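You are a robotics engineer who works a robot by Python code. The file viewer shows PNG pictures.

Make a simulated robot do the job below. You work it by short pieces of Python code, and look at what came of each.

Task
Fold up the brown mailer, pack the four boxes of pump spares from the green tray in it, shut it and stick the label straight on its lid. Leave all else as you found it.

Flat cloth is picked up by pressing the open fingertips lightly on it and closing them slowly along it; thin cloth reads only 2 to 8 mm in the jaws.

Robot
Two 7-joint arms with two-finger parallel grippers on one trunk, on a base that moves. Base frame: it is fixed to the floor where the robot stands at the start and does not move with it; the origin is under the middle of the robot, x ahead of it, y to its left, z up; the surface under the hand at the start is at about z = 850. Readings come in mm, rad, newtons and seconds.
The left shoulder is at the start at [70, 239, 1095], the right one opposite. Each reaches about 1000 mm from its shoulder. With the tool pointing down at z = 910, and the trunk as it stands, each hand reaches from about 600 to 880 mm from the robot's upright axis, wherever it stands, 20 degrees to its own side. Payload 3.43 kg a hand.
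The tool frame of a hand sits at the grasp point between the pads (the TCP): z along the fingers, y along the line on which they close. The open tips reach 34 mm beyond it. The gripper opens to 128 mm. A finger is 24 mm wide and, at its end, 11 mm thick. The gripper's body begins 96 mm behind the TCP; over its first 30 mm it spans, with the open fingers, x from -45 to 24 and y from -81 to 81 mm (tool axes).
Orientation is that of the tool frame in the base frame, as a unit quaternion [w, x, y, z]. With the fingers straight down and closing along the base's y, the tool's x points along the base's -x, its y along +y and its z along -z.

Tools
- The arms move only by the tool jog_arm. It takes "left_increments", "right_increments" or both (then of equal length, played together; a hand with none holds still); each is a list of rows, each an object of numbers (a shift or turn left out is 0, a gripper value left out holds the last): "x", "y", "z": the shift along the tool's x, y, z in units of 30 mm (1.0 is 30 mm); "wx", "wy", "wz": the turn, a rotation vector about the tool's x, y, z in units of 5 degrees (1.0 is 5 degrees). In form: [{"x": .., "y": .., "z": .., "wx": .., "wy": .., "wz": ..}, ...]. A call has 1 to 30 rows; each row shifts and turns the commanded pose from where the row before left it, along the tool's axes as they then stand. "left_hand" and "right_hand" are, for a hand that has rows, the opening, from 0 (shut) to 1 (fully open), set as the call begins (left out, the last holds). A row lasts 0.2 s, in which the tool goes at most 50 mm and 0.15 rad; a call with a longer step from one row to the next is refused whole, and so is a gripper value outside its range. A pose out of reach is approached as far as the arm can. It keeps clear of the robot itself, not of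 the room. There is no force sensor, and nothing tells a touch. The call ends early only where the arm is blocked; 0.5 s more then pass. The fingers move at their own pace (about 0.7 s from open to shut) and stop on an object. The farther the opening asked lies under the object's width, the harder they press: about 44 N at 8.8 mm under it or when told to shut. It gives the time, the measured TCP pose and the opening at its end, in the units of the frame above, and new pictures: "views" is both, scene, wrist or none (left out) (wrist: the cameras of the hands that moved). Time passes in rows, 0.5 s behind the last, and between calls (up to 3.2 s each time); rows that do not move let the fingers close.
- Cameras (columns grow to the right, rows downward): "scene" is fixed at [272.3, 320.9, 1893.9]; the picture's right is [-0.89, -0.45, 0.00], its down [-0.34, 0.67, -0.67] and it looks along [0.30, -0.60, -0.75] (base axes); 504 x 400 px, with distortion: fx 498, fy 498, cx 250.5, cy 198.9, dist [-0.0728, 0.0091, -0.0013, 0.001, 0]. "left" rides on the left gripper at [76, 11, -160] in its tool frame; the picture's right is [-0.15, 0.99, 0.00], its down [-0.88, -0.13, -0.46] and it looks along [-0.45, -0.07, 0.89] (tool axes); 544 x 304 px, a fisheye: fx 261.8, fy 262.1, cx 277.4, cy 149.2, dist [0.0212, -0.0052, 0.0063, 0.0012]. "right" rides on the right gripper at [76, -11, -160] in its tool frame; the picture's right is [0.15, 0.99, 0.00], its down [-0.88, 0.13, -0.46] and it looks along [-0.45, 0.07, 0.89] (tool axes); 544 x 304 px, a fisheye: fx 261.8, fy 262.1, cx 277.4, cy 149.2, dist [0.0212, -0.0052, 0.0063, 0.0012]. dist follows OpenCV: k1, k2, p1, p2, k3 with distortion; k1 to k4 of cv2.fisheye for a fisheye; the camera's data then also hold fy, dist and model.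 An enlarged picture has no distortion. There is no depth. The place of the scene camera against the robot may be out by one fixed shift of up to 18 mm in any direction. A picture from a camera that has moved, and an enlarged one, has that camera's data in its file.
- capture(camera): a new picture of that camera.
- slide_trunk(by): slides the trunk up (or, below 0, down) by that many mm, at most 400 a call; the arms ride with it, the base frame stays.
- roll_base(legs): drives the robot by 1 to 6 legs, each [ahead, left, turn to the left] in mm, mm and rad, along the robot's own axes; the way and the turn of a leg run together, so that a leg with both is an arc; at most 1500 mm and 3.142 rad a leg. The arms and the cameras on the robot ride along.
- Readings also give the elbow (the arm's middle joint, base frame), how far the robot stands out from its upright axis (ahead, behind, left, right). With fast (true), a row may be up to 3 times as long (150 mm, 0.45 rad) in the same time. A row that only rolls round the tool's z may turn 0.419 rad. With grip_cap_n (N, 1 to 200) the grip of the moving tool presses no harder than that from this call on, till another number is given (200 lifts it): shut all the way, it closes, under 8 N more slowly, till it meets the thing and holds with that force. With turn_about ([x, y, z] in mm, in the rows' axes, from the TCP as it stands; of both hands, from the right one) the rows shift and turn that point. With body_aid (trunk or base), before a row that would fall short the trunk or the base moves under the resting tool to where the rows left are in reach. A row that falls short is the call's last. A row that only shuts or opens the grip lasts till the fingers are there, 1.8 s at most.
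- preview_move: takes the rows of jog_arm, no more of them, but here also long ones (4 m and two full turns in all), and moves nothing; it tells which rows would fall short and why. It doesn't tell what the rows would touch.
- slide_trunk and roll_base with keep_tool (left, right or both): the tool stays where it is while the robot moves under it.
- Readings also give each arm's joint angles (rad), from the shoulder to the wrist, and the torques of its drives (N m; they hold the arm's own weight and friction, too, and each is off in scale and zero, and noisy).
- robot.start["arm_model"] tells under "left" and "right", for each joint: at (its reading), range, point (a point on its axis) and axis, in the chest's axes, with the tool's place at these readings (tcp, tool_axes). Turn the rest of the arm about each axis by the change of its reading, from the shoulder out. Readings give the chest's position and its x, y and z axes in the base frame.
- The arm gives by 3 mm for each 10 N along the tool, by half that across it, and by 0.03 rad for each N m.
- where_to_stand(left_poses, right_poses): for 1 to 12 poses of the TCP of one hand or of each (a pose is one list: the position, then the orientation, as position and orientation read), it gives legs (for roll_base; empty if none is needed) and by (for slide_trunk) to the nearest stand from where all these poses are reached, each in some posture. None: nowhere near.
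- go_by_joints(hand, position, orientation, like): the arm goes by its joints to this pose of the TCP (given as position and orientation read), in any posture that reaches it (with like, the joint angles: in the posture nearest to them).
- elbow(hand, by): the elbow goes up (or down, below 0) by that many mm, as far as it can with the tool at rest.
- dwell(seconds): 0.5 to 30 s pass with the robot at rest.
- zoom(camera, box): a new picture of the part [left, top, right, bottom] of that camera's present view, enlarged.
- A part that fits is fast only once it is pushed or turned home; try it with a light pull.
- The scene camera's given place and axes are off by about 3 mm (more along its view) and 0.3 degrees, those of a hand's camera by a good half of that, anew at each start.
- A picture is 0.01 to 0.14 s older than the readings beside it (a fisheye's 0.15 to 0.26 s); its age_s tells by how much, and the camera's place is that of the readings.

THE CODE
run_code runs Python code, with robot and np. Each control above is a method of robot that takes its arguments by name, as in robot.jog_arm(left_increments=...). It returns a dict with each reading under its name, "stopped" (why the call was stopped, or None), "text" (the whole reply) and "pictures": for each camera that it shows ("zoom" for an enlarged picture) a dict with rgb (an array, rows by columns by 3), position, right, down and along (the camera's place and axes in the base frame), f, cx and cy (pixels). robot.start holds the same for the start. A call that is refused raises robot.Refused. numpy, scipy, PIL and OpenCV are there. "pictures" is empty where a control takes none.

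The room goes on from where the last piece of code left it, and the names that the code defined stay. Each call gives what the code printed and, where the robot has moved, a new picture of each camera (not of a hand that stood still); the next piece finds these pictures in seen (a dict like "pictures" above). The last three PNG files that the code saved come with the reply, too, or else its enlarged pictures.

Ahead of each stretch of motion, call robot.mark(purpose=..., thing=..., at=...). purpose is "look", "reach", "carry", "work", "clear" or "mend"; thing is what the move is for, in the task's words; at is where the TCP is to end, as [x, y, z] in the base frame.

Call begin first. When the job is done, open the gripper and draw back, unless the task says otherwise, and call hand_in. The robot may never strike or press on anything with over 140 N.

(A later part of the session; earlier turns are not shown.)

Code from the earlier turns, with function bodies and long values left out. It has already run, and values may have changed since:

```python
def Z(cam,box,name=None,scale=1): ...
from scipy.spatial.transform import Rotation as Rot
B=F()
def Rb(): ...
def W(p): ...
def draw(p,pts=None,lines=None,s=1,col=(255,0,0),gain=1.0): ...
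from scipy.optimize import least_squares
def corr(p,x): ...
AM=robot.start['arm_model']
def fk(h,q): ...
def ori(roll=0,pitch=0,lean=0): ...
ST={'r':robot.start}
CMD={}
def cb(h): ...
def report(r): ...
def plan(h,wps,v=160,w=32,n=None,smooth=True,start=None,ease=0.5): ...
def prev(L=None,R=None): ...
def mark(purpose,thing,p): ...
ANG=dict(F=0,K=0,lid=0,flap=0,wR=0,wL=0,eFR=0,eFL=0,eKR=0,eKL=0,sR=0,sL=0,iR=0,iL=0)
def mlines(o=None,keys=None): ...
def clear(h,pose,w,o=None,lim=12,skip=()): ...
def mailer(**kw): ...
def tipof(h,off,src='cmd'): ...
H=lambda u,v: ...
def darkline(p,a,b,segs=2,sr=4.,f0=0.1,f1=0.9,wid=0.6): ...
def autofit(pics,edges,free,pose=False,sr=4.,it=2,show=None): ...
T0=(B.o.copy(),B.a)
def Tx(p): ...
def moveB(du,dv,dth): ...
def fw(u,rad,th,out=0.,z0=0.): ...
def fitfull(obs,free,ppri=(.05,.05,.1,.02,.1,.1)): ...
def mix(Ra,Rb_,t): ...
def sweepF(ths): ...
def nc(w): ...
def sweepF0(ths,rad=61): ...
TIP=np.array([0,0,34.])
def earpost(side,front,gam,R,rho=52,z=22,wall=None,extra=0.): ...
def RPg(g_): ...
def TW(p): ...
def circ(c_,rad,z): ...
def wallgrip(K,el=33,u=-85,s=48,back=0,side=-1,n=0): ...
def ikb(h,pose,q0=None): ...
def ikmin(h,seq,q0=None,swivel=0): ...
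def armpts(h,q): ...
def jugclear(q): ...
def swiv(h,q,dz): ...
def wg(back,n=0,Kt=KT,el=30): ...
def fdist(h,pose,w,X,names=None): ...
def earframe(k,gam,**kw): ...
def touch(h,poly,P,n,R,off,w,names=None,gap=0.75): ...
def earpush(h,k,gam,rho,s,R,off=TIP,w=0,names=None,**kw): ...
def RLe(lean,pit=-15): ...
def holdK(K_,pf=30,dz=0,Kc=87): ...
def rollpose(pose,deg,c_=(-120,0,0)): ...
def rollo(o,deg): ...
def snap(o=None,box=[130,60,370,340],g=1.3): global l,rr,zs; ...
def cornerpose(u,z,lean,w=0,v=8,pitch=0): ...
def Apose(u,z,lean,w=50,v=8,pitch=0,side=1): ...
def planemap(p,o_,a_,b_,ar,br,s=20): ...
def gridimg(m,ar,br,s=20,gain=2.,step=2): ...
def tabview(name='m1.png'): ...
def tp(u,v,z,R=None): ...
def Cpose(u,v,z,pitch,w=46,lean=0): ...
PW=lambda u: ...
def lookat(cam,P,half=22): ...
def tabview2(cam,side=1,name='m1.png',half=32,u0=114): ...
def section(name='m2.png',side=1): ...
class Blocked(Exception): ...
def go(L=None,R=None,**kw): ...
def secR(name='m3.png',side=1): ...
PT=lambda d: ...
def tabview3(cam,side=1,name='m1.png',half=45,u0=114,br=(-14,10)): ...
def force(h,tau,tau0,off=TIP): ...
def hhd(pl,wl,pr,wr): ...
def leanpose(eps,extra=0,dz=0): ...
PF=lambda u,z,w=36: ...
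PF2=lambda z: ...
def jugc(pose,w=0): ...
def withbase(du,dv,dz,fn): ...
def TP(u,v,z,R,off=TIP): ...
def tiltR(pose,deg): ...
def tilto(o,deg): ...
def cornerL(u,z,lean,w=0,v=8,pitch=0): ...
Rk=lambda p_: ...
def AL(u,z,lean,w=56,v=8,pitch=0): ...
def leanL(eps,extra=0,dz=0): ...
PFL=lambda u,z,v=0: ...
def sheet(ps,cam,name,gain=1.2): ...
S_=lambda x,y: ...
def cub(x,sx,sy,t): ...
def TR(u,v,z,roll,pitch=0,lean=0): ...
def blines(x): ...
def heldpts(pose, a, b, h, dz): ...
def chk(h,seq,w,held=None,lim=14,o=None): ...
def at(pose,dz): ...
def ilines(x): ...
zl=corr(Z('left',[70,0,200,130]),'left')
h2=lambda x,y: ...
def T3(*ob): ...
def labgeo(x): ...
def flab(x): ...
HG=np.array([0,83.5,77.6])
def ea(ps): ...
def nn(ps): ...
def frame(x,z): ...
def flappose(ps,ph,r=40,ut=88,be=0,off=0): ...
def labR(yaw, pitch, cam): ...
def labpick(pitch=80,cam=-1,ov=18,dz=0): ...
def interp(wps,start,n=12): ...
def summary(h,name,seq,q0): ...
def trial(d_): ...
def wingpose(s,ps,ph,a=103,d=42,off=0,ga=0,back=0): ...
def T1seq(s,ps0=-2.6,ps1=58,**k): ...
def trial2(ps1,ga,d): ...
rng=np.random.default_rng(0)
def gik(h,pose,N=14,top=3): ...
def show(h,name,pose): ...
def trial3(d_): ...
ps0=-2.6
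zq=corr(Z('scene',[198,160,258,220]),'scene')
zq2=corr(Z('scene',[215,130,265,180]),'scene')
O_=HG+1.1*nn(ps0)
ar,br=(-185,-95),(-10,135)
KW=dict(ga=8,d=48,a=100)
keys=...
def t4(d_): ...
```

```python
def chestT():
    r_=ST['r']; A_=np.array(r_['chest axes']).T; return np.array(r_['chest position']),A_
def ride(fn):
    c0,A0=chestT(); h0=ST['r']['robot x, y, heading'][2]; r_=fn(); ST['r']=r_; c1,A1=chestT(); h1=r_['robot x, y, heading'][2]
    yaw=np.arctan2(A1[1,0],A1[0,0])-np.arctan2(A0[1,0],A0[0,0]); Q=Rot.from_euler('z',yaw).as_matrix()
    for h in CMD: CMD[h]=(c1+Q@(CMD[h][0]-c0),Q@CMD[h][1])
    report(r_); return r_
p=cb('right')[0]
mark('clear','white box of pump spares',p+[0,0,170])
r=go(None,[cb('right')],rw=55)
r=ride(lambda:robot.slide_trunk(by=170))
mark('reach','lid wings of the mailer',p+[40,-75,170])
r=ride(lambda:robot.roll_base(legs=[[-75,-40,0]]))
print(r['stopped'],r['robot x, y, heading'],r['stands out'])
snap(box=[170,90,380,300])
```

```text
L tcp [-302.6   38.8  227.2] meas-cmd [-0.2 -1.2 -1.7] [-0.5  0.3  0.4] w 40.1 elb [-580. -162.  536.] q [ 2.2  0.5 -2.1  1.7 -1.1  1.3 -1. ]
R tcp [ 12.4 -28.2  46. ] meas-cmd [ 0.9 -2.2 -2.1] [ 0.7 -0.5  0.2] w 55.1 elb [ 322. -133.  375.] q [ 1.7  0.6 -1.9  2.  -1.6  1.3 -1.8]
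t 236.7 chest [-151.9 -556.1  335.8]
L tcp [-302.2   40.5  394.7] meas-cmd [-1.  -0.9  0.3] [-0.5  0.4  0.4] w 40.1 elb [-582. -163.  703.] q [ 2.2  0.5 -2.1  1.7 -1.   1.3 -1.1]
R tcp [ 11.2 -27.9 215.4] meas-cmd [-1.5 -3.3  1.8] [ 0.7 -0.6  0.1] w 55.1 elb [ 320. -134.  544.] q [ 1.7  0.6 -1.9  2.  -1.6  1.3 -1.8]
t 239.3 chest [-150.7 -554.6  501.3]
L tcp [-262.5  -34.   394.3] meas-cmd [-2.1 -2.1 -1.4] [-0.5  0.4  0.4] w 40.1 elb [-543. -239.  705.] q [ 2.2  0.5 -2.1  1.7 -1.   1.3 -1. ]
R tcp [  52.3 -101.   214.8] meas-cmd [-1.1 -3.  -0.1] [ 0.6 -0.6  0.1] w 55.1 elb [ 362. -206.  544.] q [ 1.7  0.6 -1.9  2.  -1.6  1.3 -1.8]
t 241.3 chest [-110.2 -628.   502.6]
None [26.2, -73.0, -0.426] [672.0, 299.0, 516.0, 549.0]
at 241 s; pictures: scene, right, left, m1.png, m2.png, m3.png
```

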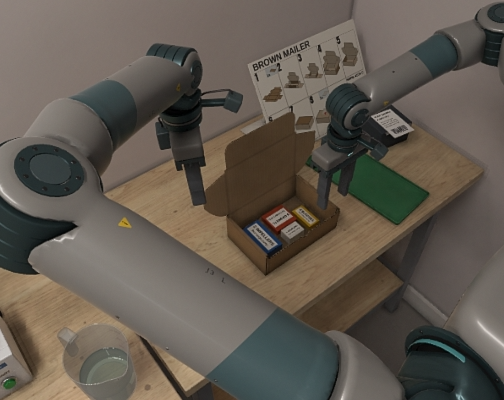

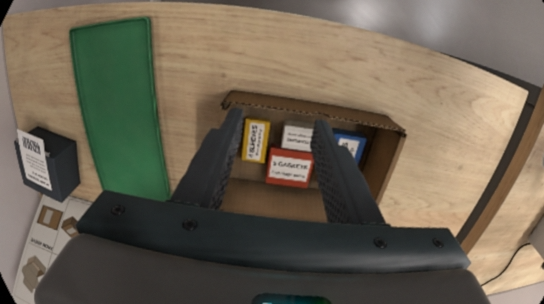

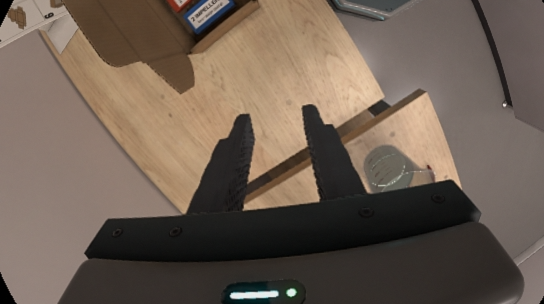

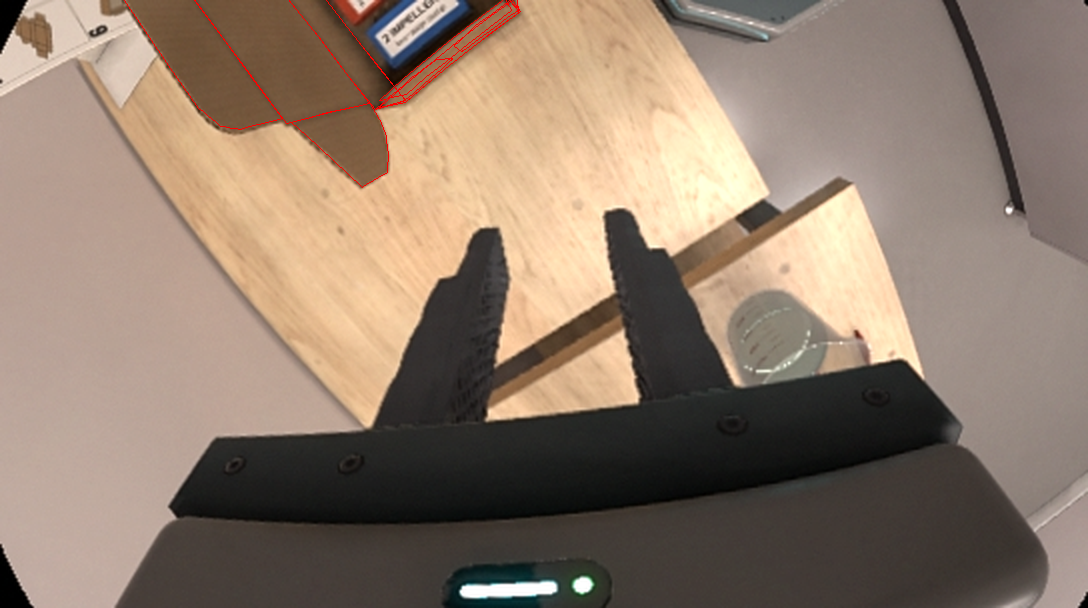

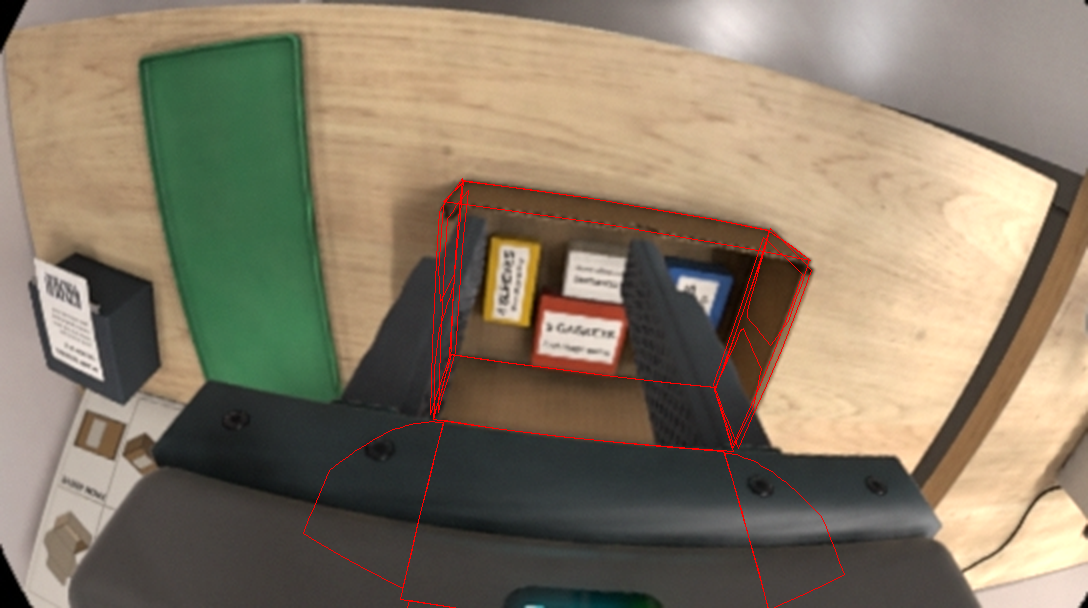

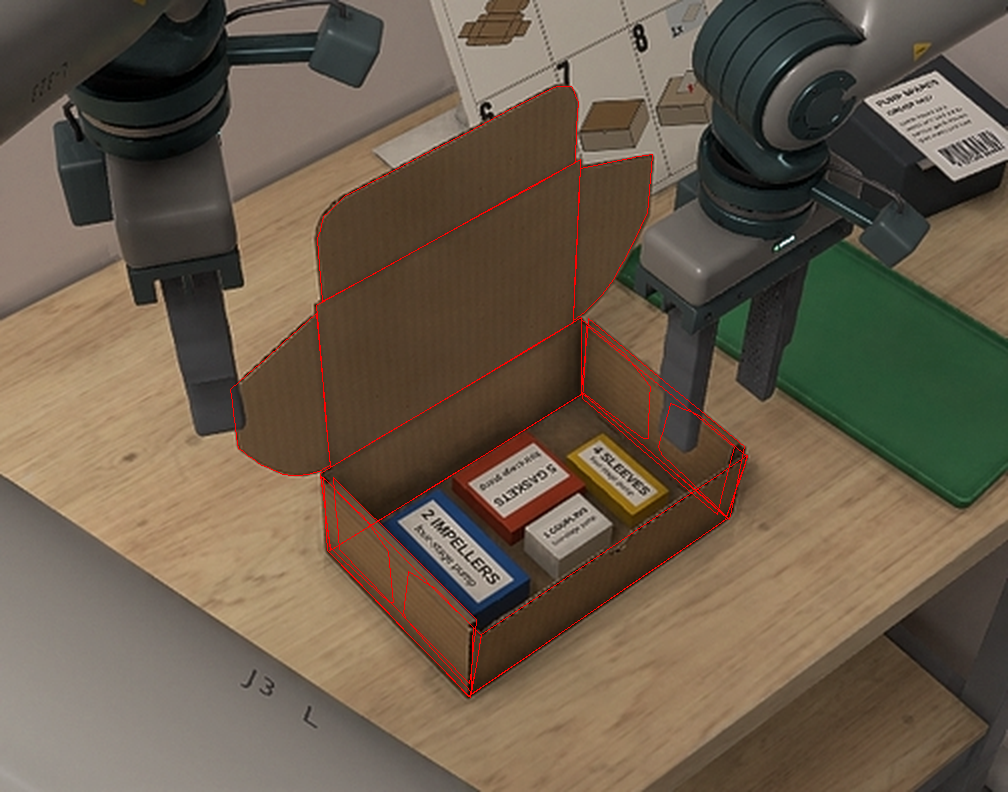

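```python
labD=corr(Z('right',[5,115,95,205]),'right'); labS2=corr(Z('scene',[350,95,420,160]),'scene')
KW=dict(ga=6,d=46,a=102)
def mo(ps,ph=0,fl=0): return mailer(lid=ps+90-ANG['K'],wR=ph,wL=ph,flap=fl)
HR=wingpose(1,ps0,0,back=42,**KW); HL=wingpose(-1,ps0,0,back=42,**KW)
ApR=plan('right',[tp(120,-30,225,mix(cb('right'),HR,.45)[1]),tp(152,60,238,mix(cb('right'),HR,.9)[1]),HR],v=170,w=40)
ApL=plan('left',[tp(-175,65,280,mix(cb('left'),HL,.8)[1]),HL],n=len(ApR))
print(len(ApR)); chk('right',ApR,30,lim=14); chk('left',ApL,30,lim=14); print(min(hhd(a,30,b,30) for a,b in zip(ApL,ApR)))
def sm(t): return t*t*(3-2*t)
n1=14; n2=7
tt=np.linspace(0,1,n1+1)[1:]; tt=0.5*tt+0.5*sm(tt)
F1=[(ps0-4*np.sin(np.pi*min(t*0.75,1)),94*t) for t in tt]
t2=np.linspace(0,1,n2+1)[1:]; t2=0.5*t2+0.5*sm(t2)
F2=[(F1[-1][0]+(38-F1[-1][0])*t,94) for t in t2]
FR=[wingpose(1,a,b,**KW) for a,b in F1+F2]; FL=[wingpose(-1,a,b,**KW) for a,b in F1+F2]
for (a,b),pl,pr in list(zip([(ps0,0)]+F1+F2,[wingpose(-1,ps0,0,**KW)]+FL,[wingpose(1,ps0,0,**KW)]+FR))[::2]+[(F2[-1],FL[-1],FR[-1])]:
    print(round(a),round(b),clear('right',pr,2.4,mo(a,b),14,skip=('wR',)),hhd(pl,2.4,pr,2.4))
prev(ApL[::2]+[HL,wingpose(-1,ps0,0,**KW)]+FL[::2]+[wingpose(-1,38,94,back=34,**KW)],ApR[::2]+[HR,wingpose(1,ps0,0,**KW)]+FR[::2]+[wingpose(1,38,94,back=34,**KW)])
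```

```text
Traceback (most recent call last):
  File "code173", line 5, in <module>
    ApR=plan('right',[tp(120,-30,225,mix(cb('right'),HR,.45)[1]),tp(152,60,238,mix(cb('right'),HR,.9)[1]),HR],v=170,w=40)
                                     ~~~^^^^^^^^^^^^^^^^^^^^
  File "code42", line 4, in mix
    def mix(Ra,Rb_,t): return Slerp([0,1],Rot.from_matrix([Ra,Rb_]))(t).as_matrix()
                                          ~~~~~~~~~~~~~~~^^^^^^^^^^
ValueError: setting an array element with a sequence. The requested array has an inhomogeneous shape after 3 dimensions. The detected shape was (2, 2, 3) + inhomogeneous part.
at 241 s; pictures: 796_zoom.png, 797_zoom.png
```

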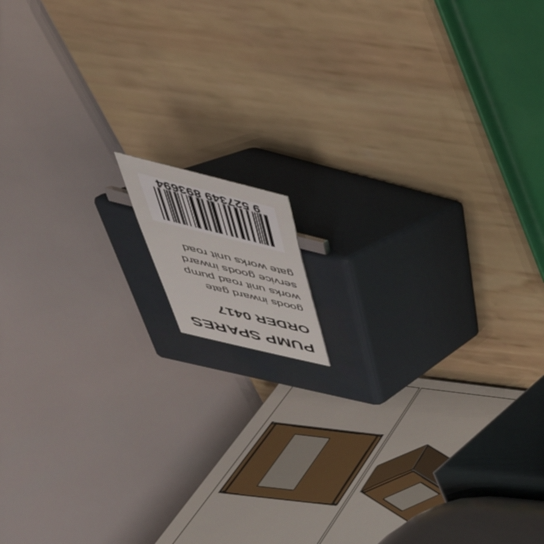

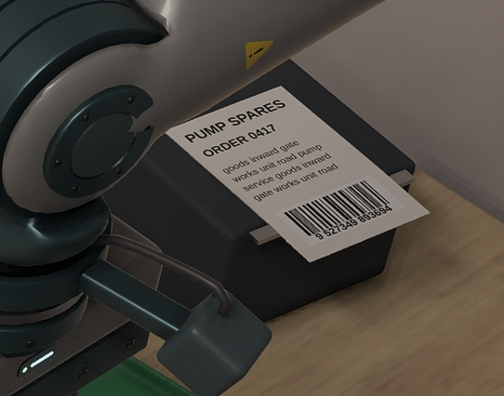

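```python
ApR=plan('right',[tp(120,-30,225,mix(cb('right')[1],HR[1],.45)),tp(152,60,238,mix(cb('right')[1],HR[1],.9)),HR],v=170,w=40)
ApL=plan('left',[tp(-175,65,280,mix(cb('left')[1],HL[1],.8)),HL],n=len(ApR))
print(len(ApR)); chk('right',ApR,30,lim=14); chk('left',ApL,30,lim=14); print(min(hhd(a,30,b,30) for a,b in zip(ApL,ApR)))
def sm(t): return t*t*(3-2*t)
n1=14; n2=7
tt=np.linspace(0,1,n1+1)[1:]; tt=0.5*tt+0.5*sm(tt)
F1=[(ps0-4*np.sin(np.pi*min(t*0.75,1)),94*t) for t in tt]
t2=np.linspace(0,1,n2+1)[1:]; t2=0.5*t2+0.5*sm(t2)
F2=[(F1[-1][0]+(38-F1[-1][0])*t,94) for t in t2]
FR=[wingpose(1,a,b,**KW) for a,b in F1+F2]; FL=[wingpose(-1,a,b,**KW) for a,b in F1+F2]
for (a,b),pl,pr in list(zip([(ps0,0)]+F1+F2,[wingpose(-1,ps0,0,**KW)]+FL,[wingpose(1,ps0,0,**KW)]+FR))[::2]+[(F2[-1],FL[-1],FR[-1])]:
    print(round(a),round(b),clear('right',pr,2.4,mo(a,b),14,skip=('wR',)),hhd(pl,2.4,pr,2.4))
prev(ApL[::2]+[HL,wingpose(-1,ps0,0,**KW)]+FL[::2]+[wingpose(-1,38,94,back=34,**KW)],ApR[::2]+[HR,wingpose(1,ps0,0,**KW)]+FR[::2]+[wingpose(1,38,94,back=34,**KW)])
```

```text
13
(51.7, ('cam', 'cam'))
-3 0 [] (60.4, ('cam', 'cam'))
-4 9 [] (51.9, ('cam', 'cam'))
-5 23 [] (47.3, ('cam', 'cam'))
-6 39 [] (54.0, ('cam', 'cam'))
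-7 55 [] (74.7, ('cam', 'cam'))
-7 71 [] (97.7, ('body', 'body'))
-6 85 [] (88.8, ('body', 'body'))
-5 94 [('flap', 'body', 9.7)] (76.8, ('body', 'body'))
5 94 [('flap', 'body', 9.7)] (76.8, ('body', 'body'))
20 94 [('flap', 'body', 9.8)] (76.8, ('body', 'body'))
34 94 [('flap', 'body', 9.8)] (76.8, ('body', 'body'))
38 94 [('flap', 'body', 9.7)] (76.8, ('body', 'body'))
preview: every row is in reach
at 241 s; pictures: scene
```

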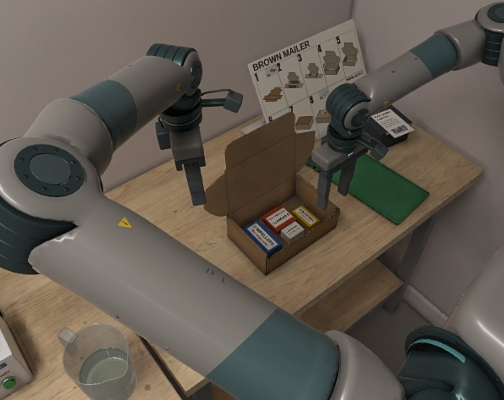

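```python
P1=38
w0=wingpose(1,P1,94,**KW); w1=wingpose(1,P1,94,back=32,**KW); f0=flappose(P1,0,ut=128)
def tipP(p): return p[0]+p[1]@TIP
print(tipP(w1),tipP(f0))
ToA=plan('right',[w1,tp(132,-42,172,mix(w1[1],f0[1],.15)),tp(146,-42,200,mix(w1[1],f0[1],.5)),tp(142,-35,222,mix(w1[1],f0[1],.85)),f0],start=w0,v=150,w=40)
print(len(ToA)); chk('right',ToA,20,lim=10,o=mo(P1,90))
A_=[flappose(P1+(66-P1)*t,96*t) for t in np.linspace(0,1,5)]
ok=prev(None,ApR[::4]+[HR,wingpose(1,ps0,0,**KW)]+FR[1::3]+[w0]+ToA[::3]+[f0]+A_)
if ok:
    mark('reach','lid wings of the mailer',HR[0])
    r=go(ApL,ApR,lw=26,rw=26)
    snap(box=[170,70,380,280])
```

```text
[106.6 -32.4 156.9] [128.  -32.7 226.4]
17
0 [106. -24. 142.] [('wR', 'f+0', 6.1)] 
preview: every row is in reach
L tcp [-149.6   89.1  254.8] meas-cmd [-1.9 -2.5 -0.2] [-0.5  0.1  0.4] w 25.9 elb [-342. -146.  594.] q [ 1.8  0.  -2.2  1.  -1.1  1.3 -0.7]
R tcp [145.8  90.1 256.5] meas-cmd [-1.9 -1.5  1.5] [ 0.6 -0.5  0.2] w 26.4 elb [ 312. -181.  559.] q [ 1.7  0.5 -1.9  1.3 -1.4  1.5 -0.9]
t 245.2 chest [-109.8 -629.6  501.1]
at 245 s; pictures: scene, right, left, m1.png, m2.png, m3.png
```

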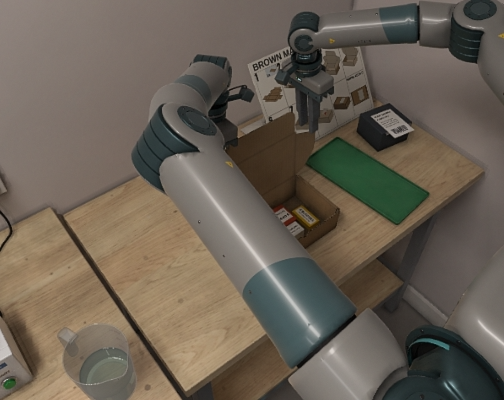

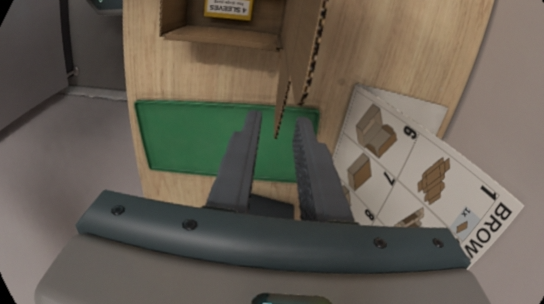

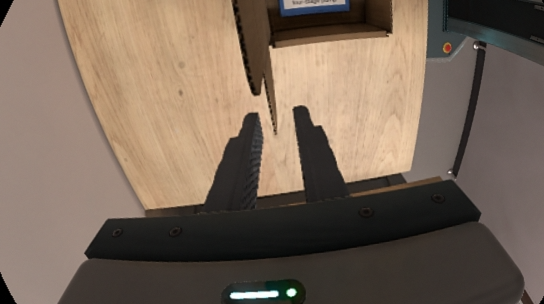

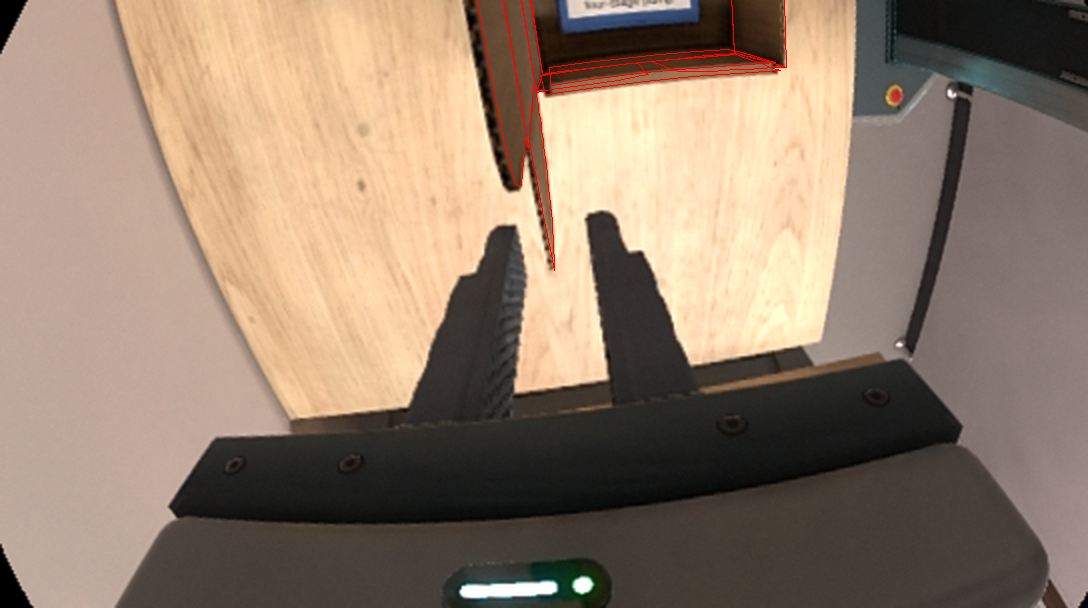

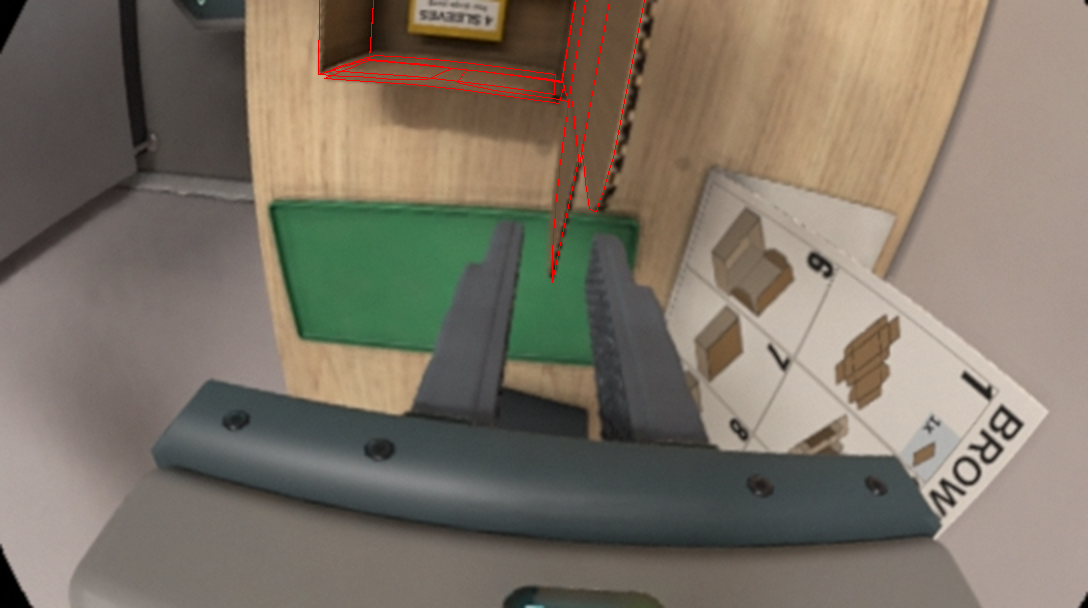

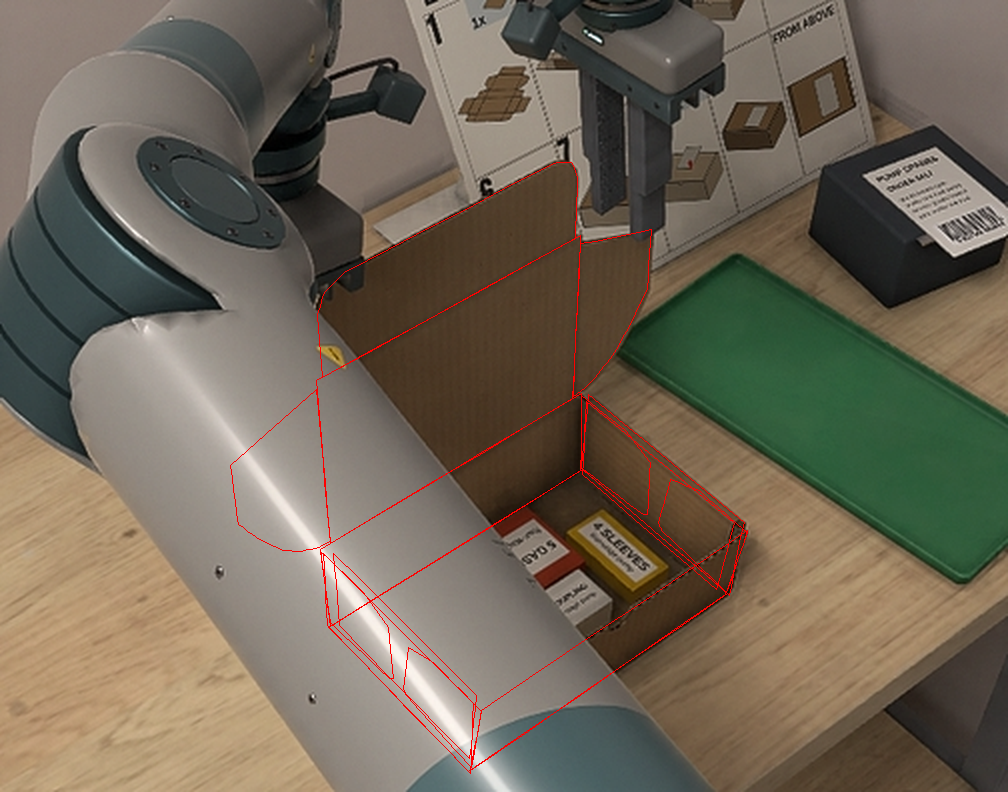

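```python
BI={'left':np.array([0.8,1.8,0.5]),'right':np.array([0.8,1.6,-1.0])}
def bi(h,seq): return [(p+BI[h],R) for p,R in seq]
GL=bi('left',[wingpose(-1,ps0,0,**KW)])[0]; GR=bi('right',[wingpose(1,ps0,0,**KW)])[0]
mark('reach','lid wings of the mailer',GR[0])
r=go(plan('left',[GL],n=4),plan('right',[GR],n=4))
r=go([GL],[GR],lw=0,rw=0)
tauL0=np.array(r['left_joint torques']); tauR0=np.array(r['right_joint torques'])
print(tipof('left',TIP,'m')-tipP(wingpose(-1,ps0,0,**KW)),tipof('right',TIP,'m')-tipP(wingpose(1,ps0,0,**KW)))
snap(box=[170,70,380,280])
```

```text
L tcp [-154.6   87.   212.5] meas-cmd [-3.3 -4.4 -1.3] [-0.5  0.1  0.4] w 25.9 elb [-345. -141.  568.] q [ 1.8  0.  -2.2  1.  -1.1  1.3 -0.7]
R tcp [151.8  87.7 215.1] meas-cmd [-1.  -3.6  2.8] [ 0.8 -0.5  0.2] w 26.4 elb [ 311. -178.  535.] q [ 1.7  0.5 -1.9  1.3 -1.4  1.4 -0.9]
t 246.6 chest [-109.7 -629.7  501.1]
L tcp [-154.5   86.9  212.3] meas-cmd [-3.3 -4.5 -1.5] [-0.2  0.3  0.3] w 1.6 elb [-347. -140.  570.] q [ 1.8  0.1 -2.2  1.1 -1.1  1.3 -0.7]
R tcp [151.8  87.4 215.1] meas-cmd [-1.  -3.8  2.8] [ 0.3 -0.5  0.3] w 1.5 elb [ 314. -178.  537.] q [ 1.7  0.5 -1.9  1.3 -1.4  1.4 -0.9]
t 247.8 chest [-109.5 -629.2  501.1]
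[-2.7 -2.8 -1. ] [ 0.1 -2.   1.8]
at 248 s; pictures: scene, right, left, m1.png, m2.png, m3.png
```

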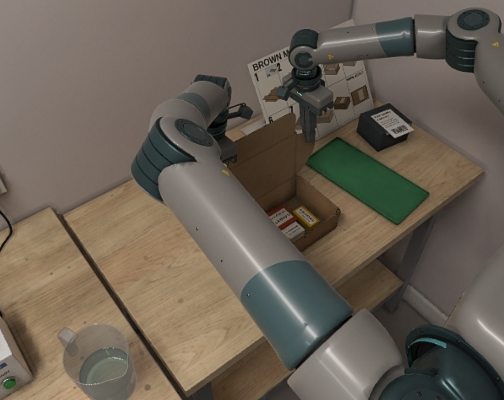

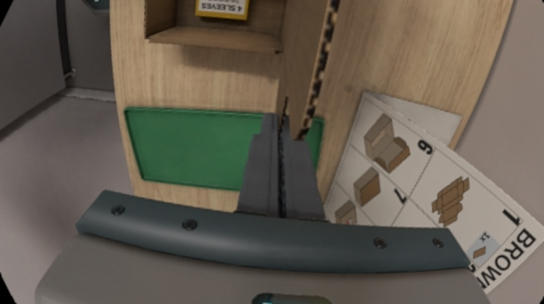

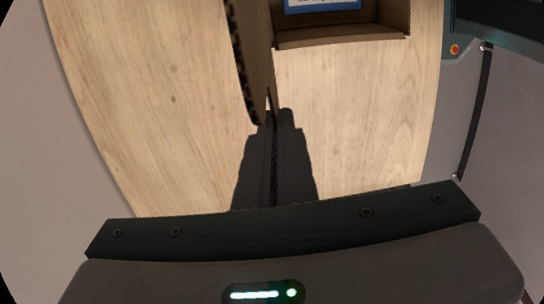

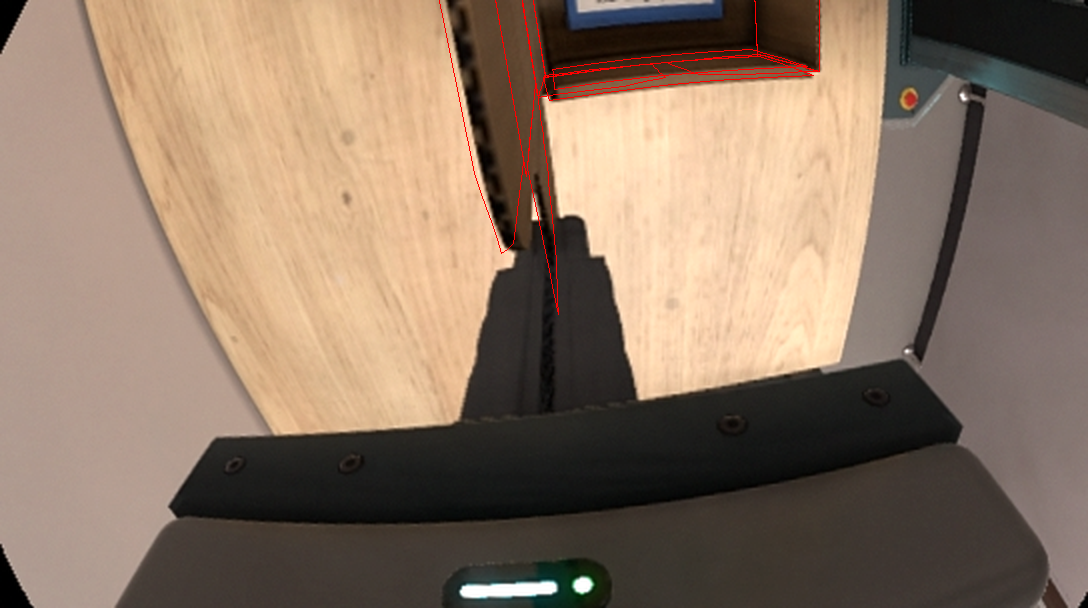

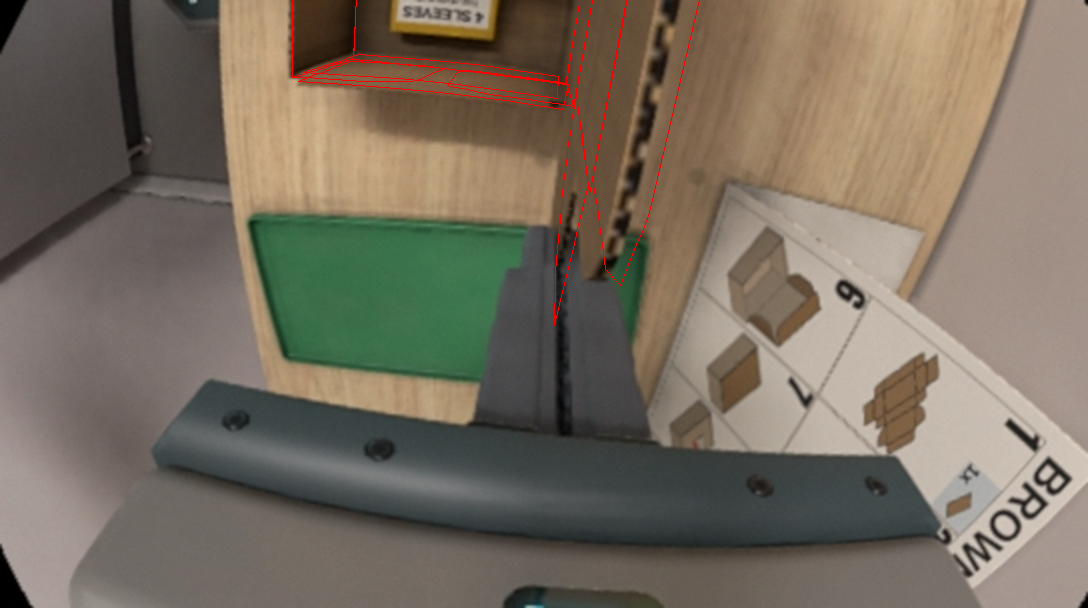

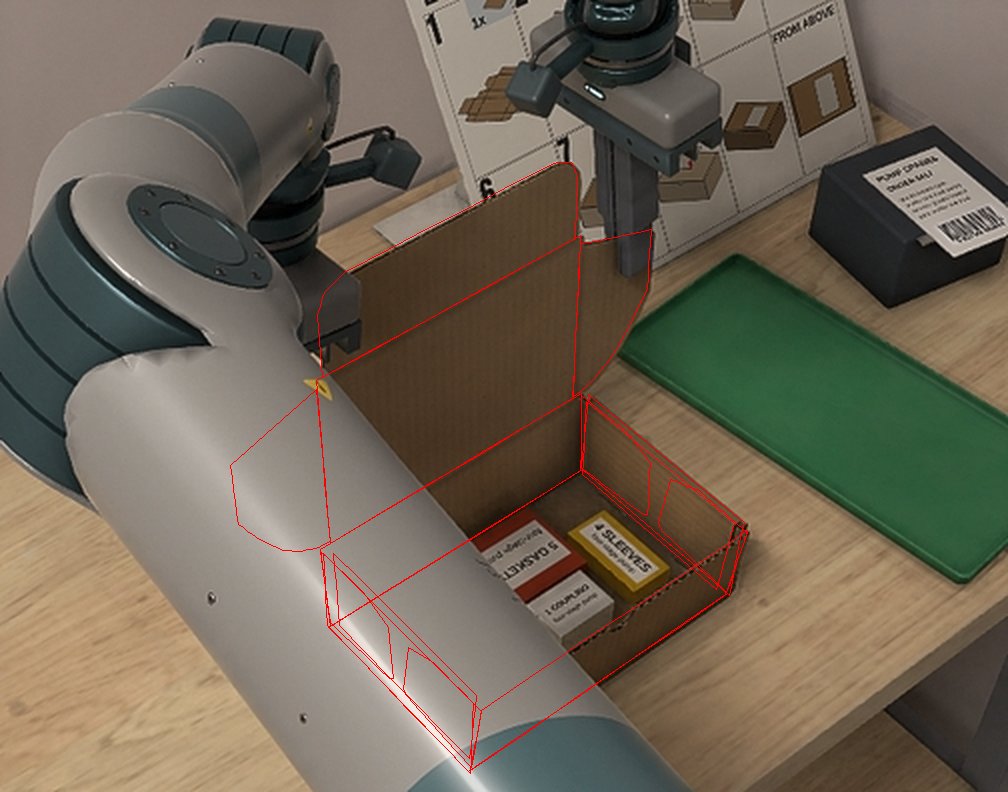

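```python
KL=dict(ga=6,d=48.5,a=101); KR=dict(ga=6,d=46.1,a=103.8)
def blend(h,seq,p0,b1):
    b0=cb(h)[0]-p0[0]; n=len(seq); return [(p+b0+(np.array(b1)-b0)*min(1,(i+1)/6),R) for i,(p,R) in enumerate(seq)]
F1=[(ps0-3*np.sin(np.pi*min(t*0.85,1)),94*t) for t in tt]
F2=[(F1[-1][0]+(P1-F1[-1][0])*t,94) for t in np.r_[np.linspace(0,1,9)[1:]*0.6+0.4*sm(np.linspace(0,1,9)[1:])]]
FR=blend('right',[wingpose(1,a,b,**KR) for a,b in F1+F2],wingpose(1,ps0,0,**KR),[0.5,1.8,-1.2]); FL=blend('left',[wingpose(-1,a,b,**KL) for a,b in F1+F2],wingpose(-1,ps0,0,**KL),[1.5,2,1.5])
if prev(FL,FR):
    mark('work','lid wings of the mailer',FR[-1][0])
    r=go(FL,FR)
    print(tipof('left',TIP,'m')-tipP(wingpose(-1,P1,94,**KL)),tipof('right',TIP,'m')-tipP(wingpose(1,P1,94,**KR)))
    snap(mo(P1,94),box=[170,90,380,300])
```

```text
preview: every row is in reach
L tcp [-108.2  -37.2  157.8] meas-cmd [-3.2 -4.4  0.1] [-0.3  0.2  0. ] w 1.6 elb [-372. -143.  575.] q [ 1.8  0.1 -2.2  2.  -2.2  1.1  2.2]
R tcp [106.7 -35.1 160.7] meas-cmd [-0.4 -2.2  2. ] [ 0.2 -0.2  0.4] w 1.5 elb [ 397. -229.  526.] q [ 1.7  0.7 -2.2  2.2 -2.4  1.1  1.8]
t 252.8 chest [-108.1 -630.2  504.1]
[-1.8 -2.6  1.5] [ 0.1 -0.3  0.8]
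at 253 s; pictures: scene, right, left, m1.png, m2.png, m3.png
```

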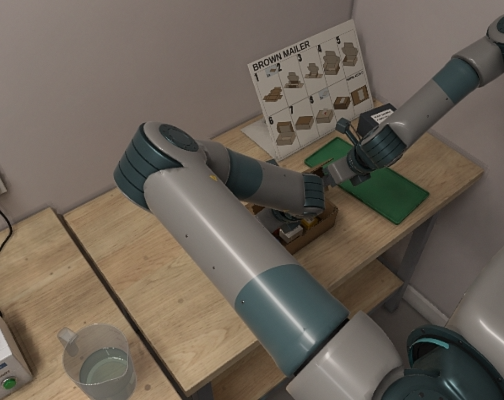

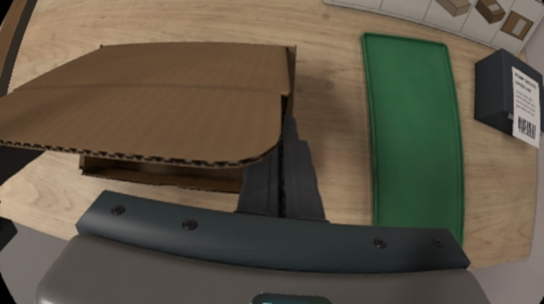

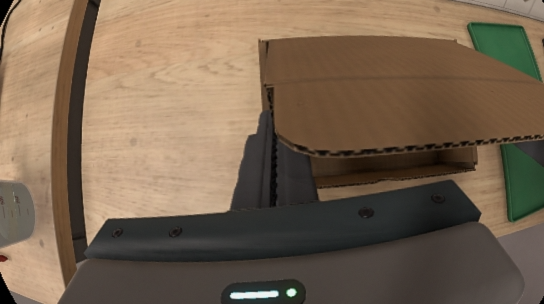

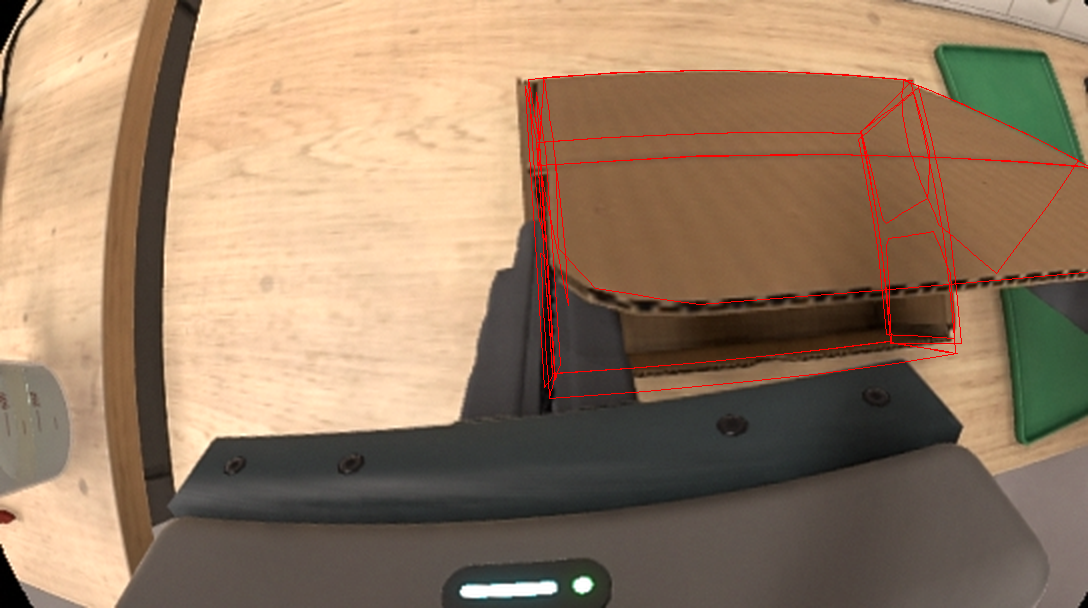

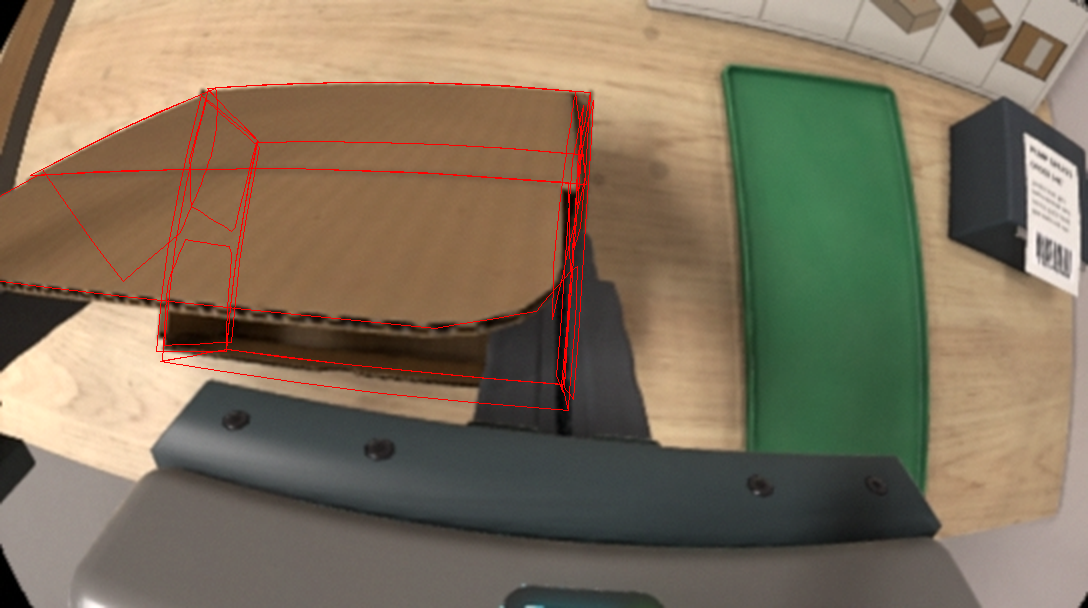

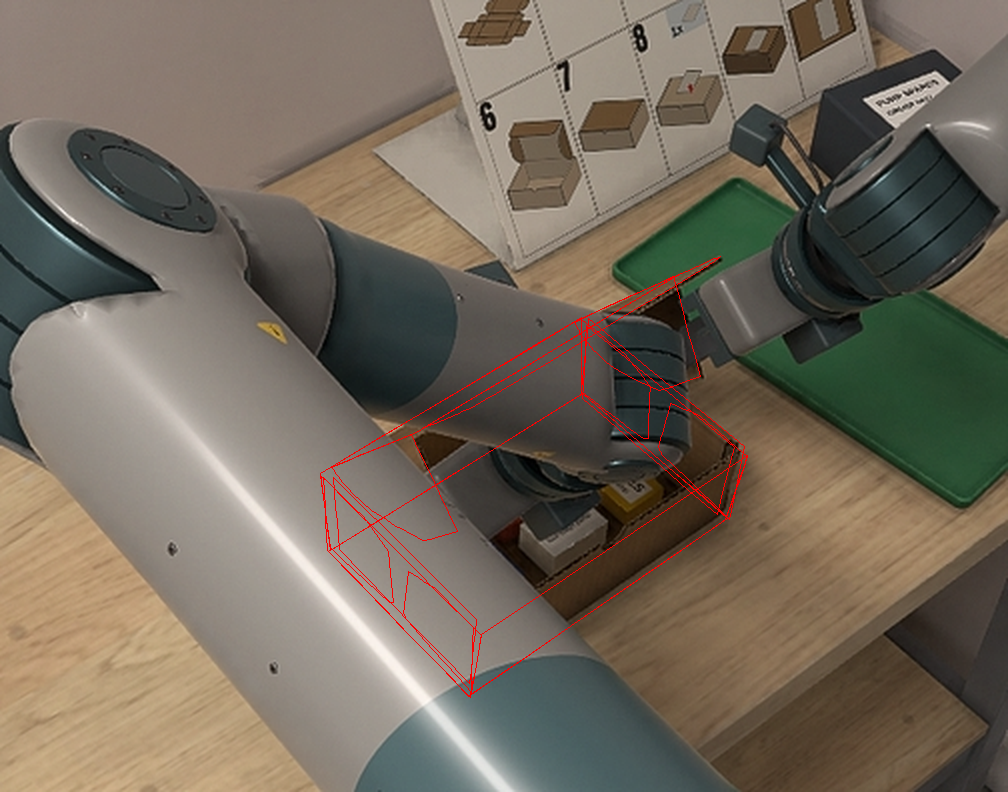

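```python
o=mo(P1,94); ks=['F','K','sR','sL','iR','iL','base']
z1=corr(Z('left',[420,120,500,200]),'left'); z2=corr(Z('right',[60,130,140,210]),'right'); z3=corr(Z('scene',[280,190,350,260]),'scene')
draw(z1,lines=mlines(o,ks),s=2,gain=1.6).save('m1.png'); draw(z2,lines=mlines(o,ks),s=2,gain=2).save('m2.png'); draw(z3,lines=mlines(o,ks),s=2,gain=1.7).save('m3.png')
print(force('left',r['left_joint torques'],tauL0))
```

```text
(array([ 2.2, -2.5, -3.5]), array([ 1.1, -1.3, -1.3, -0.4,  1. , -0.7,  0.1]))
at 253 s; pictures: m1.png, m2.png, m3.png
```

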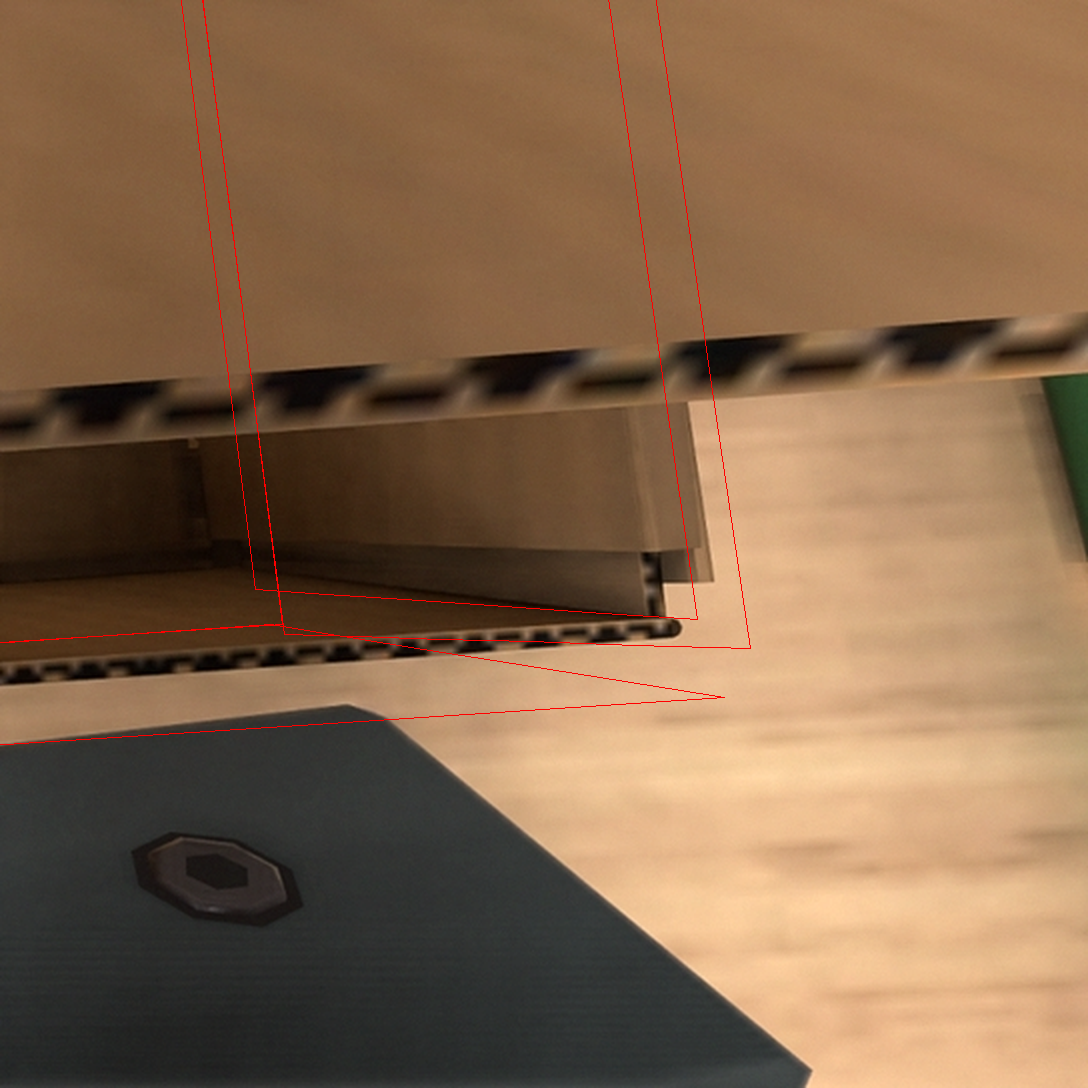

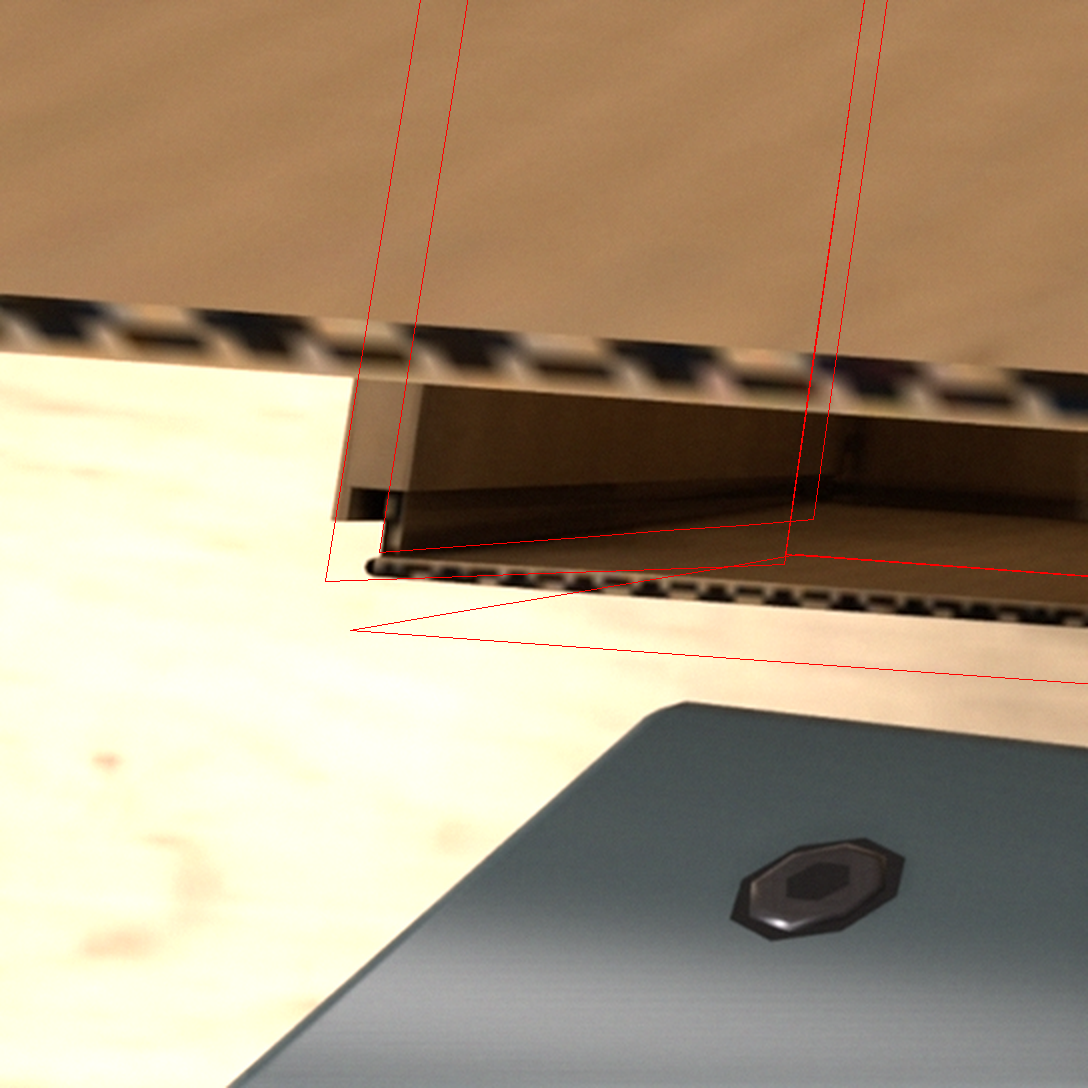

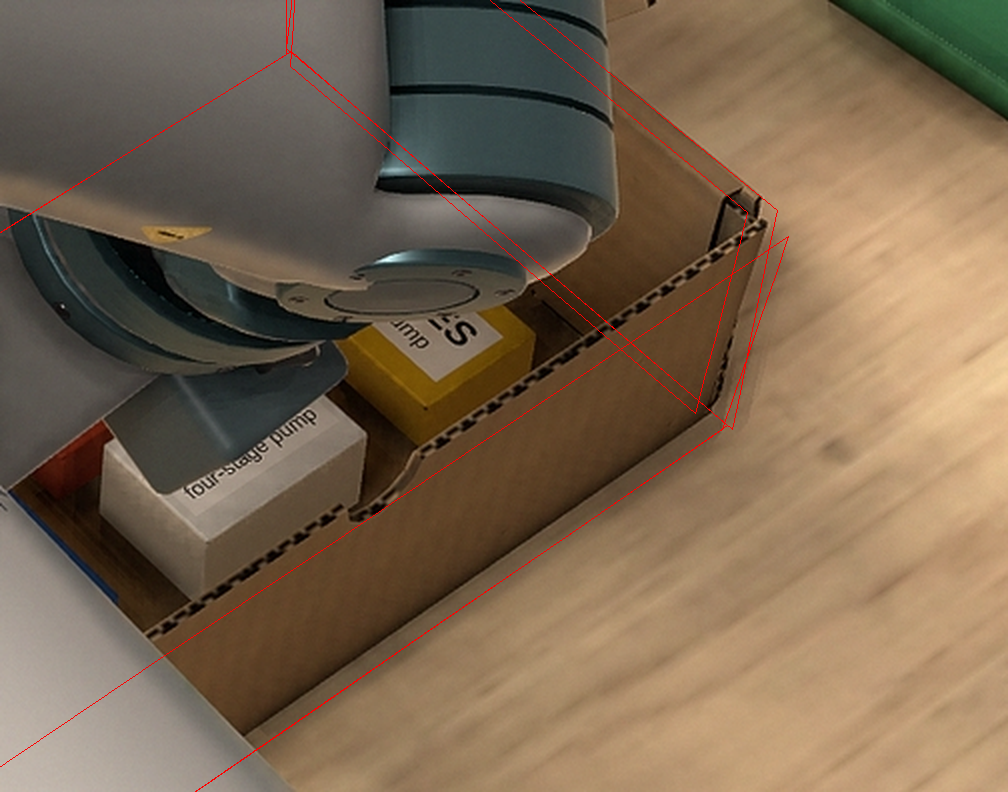

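```python
z4=corr(Z('left',[240,25,320,105]),'left'); z5=corr(Z('right',[250,30,330,110]),'right')
ks=['K','sR','sL','lid']
draw(z4,lines=mlines(o,ks),s=2,gain=1.6).save('m1.png'); draw(z5,lines=mlines(o,ks),s=2,gain=1.8).save('m2.png')
```

```text
at 253 s; pictures: m1.png, m2.png
```

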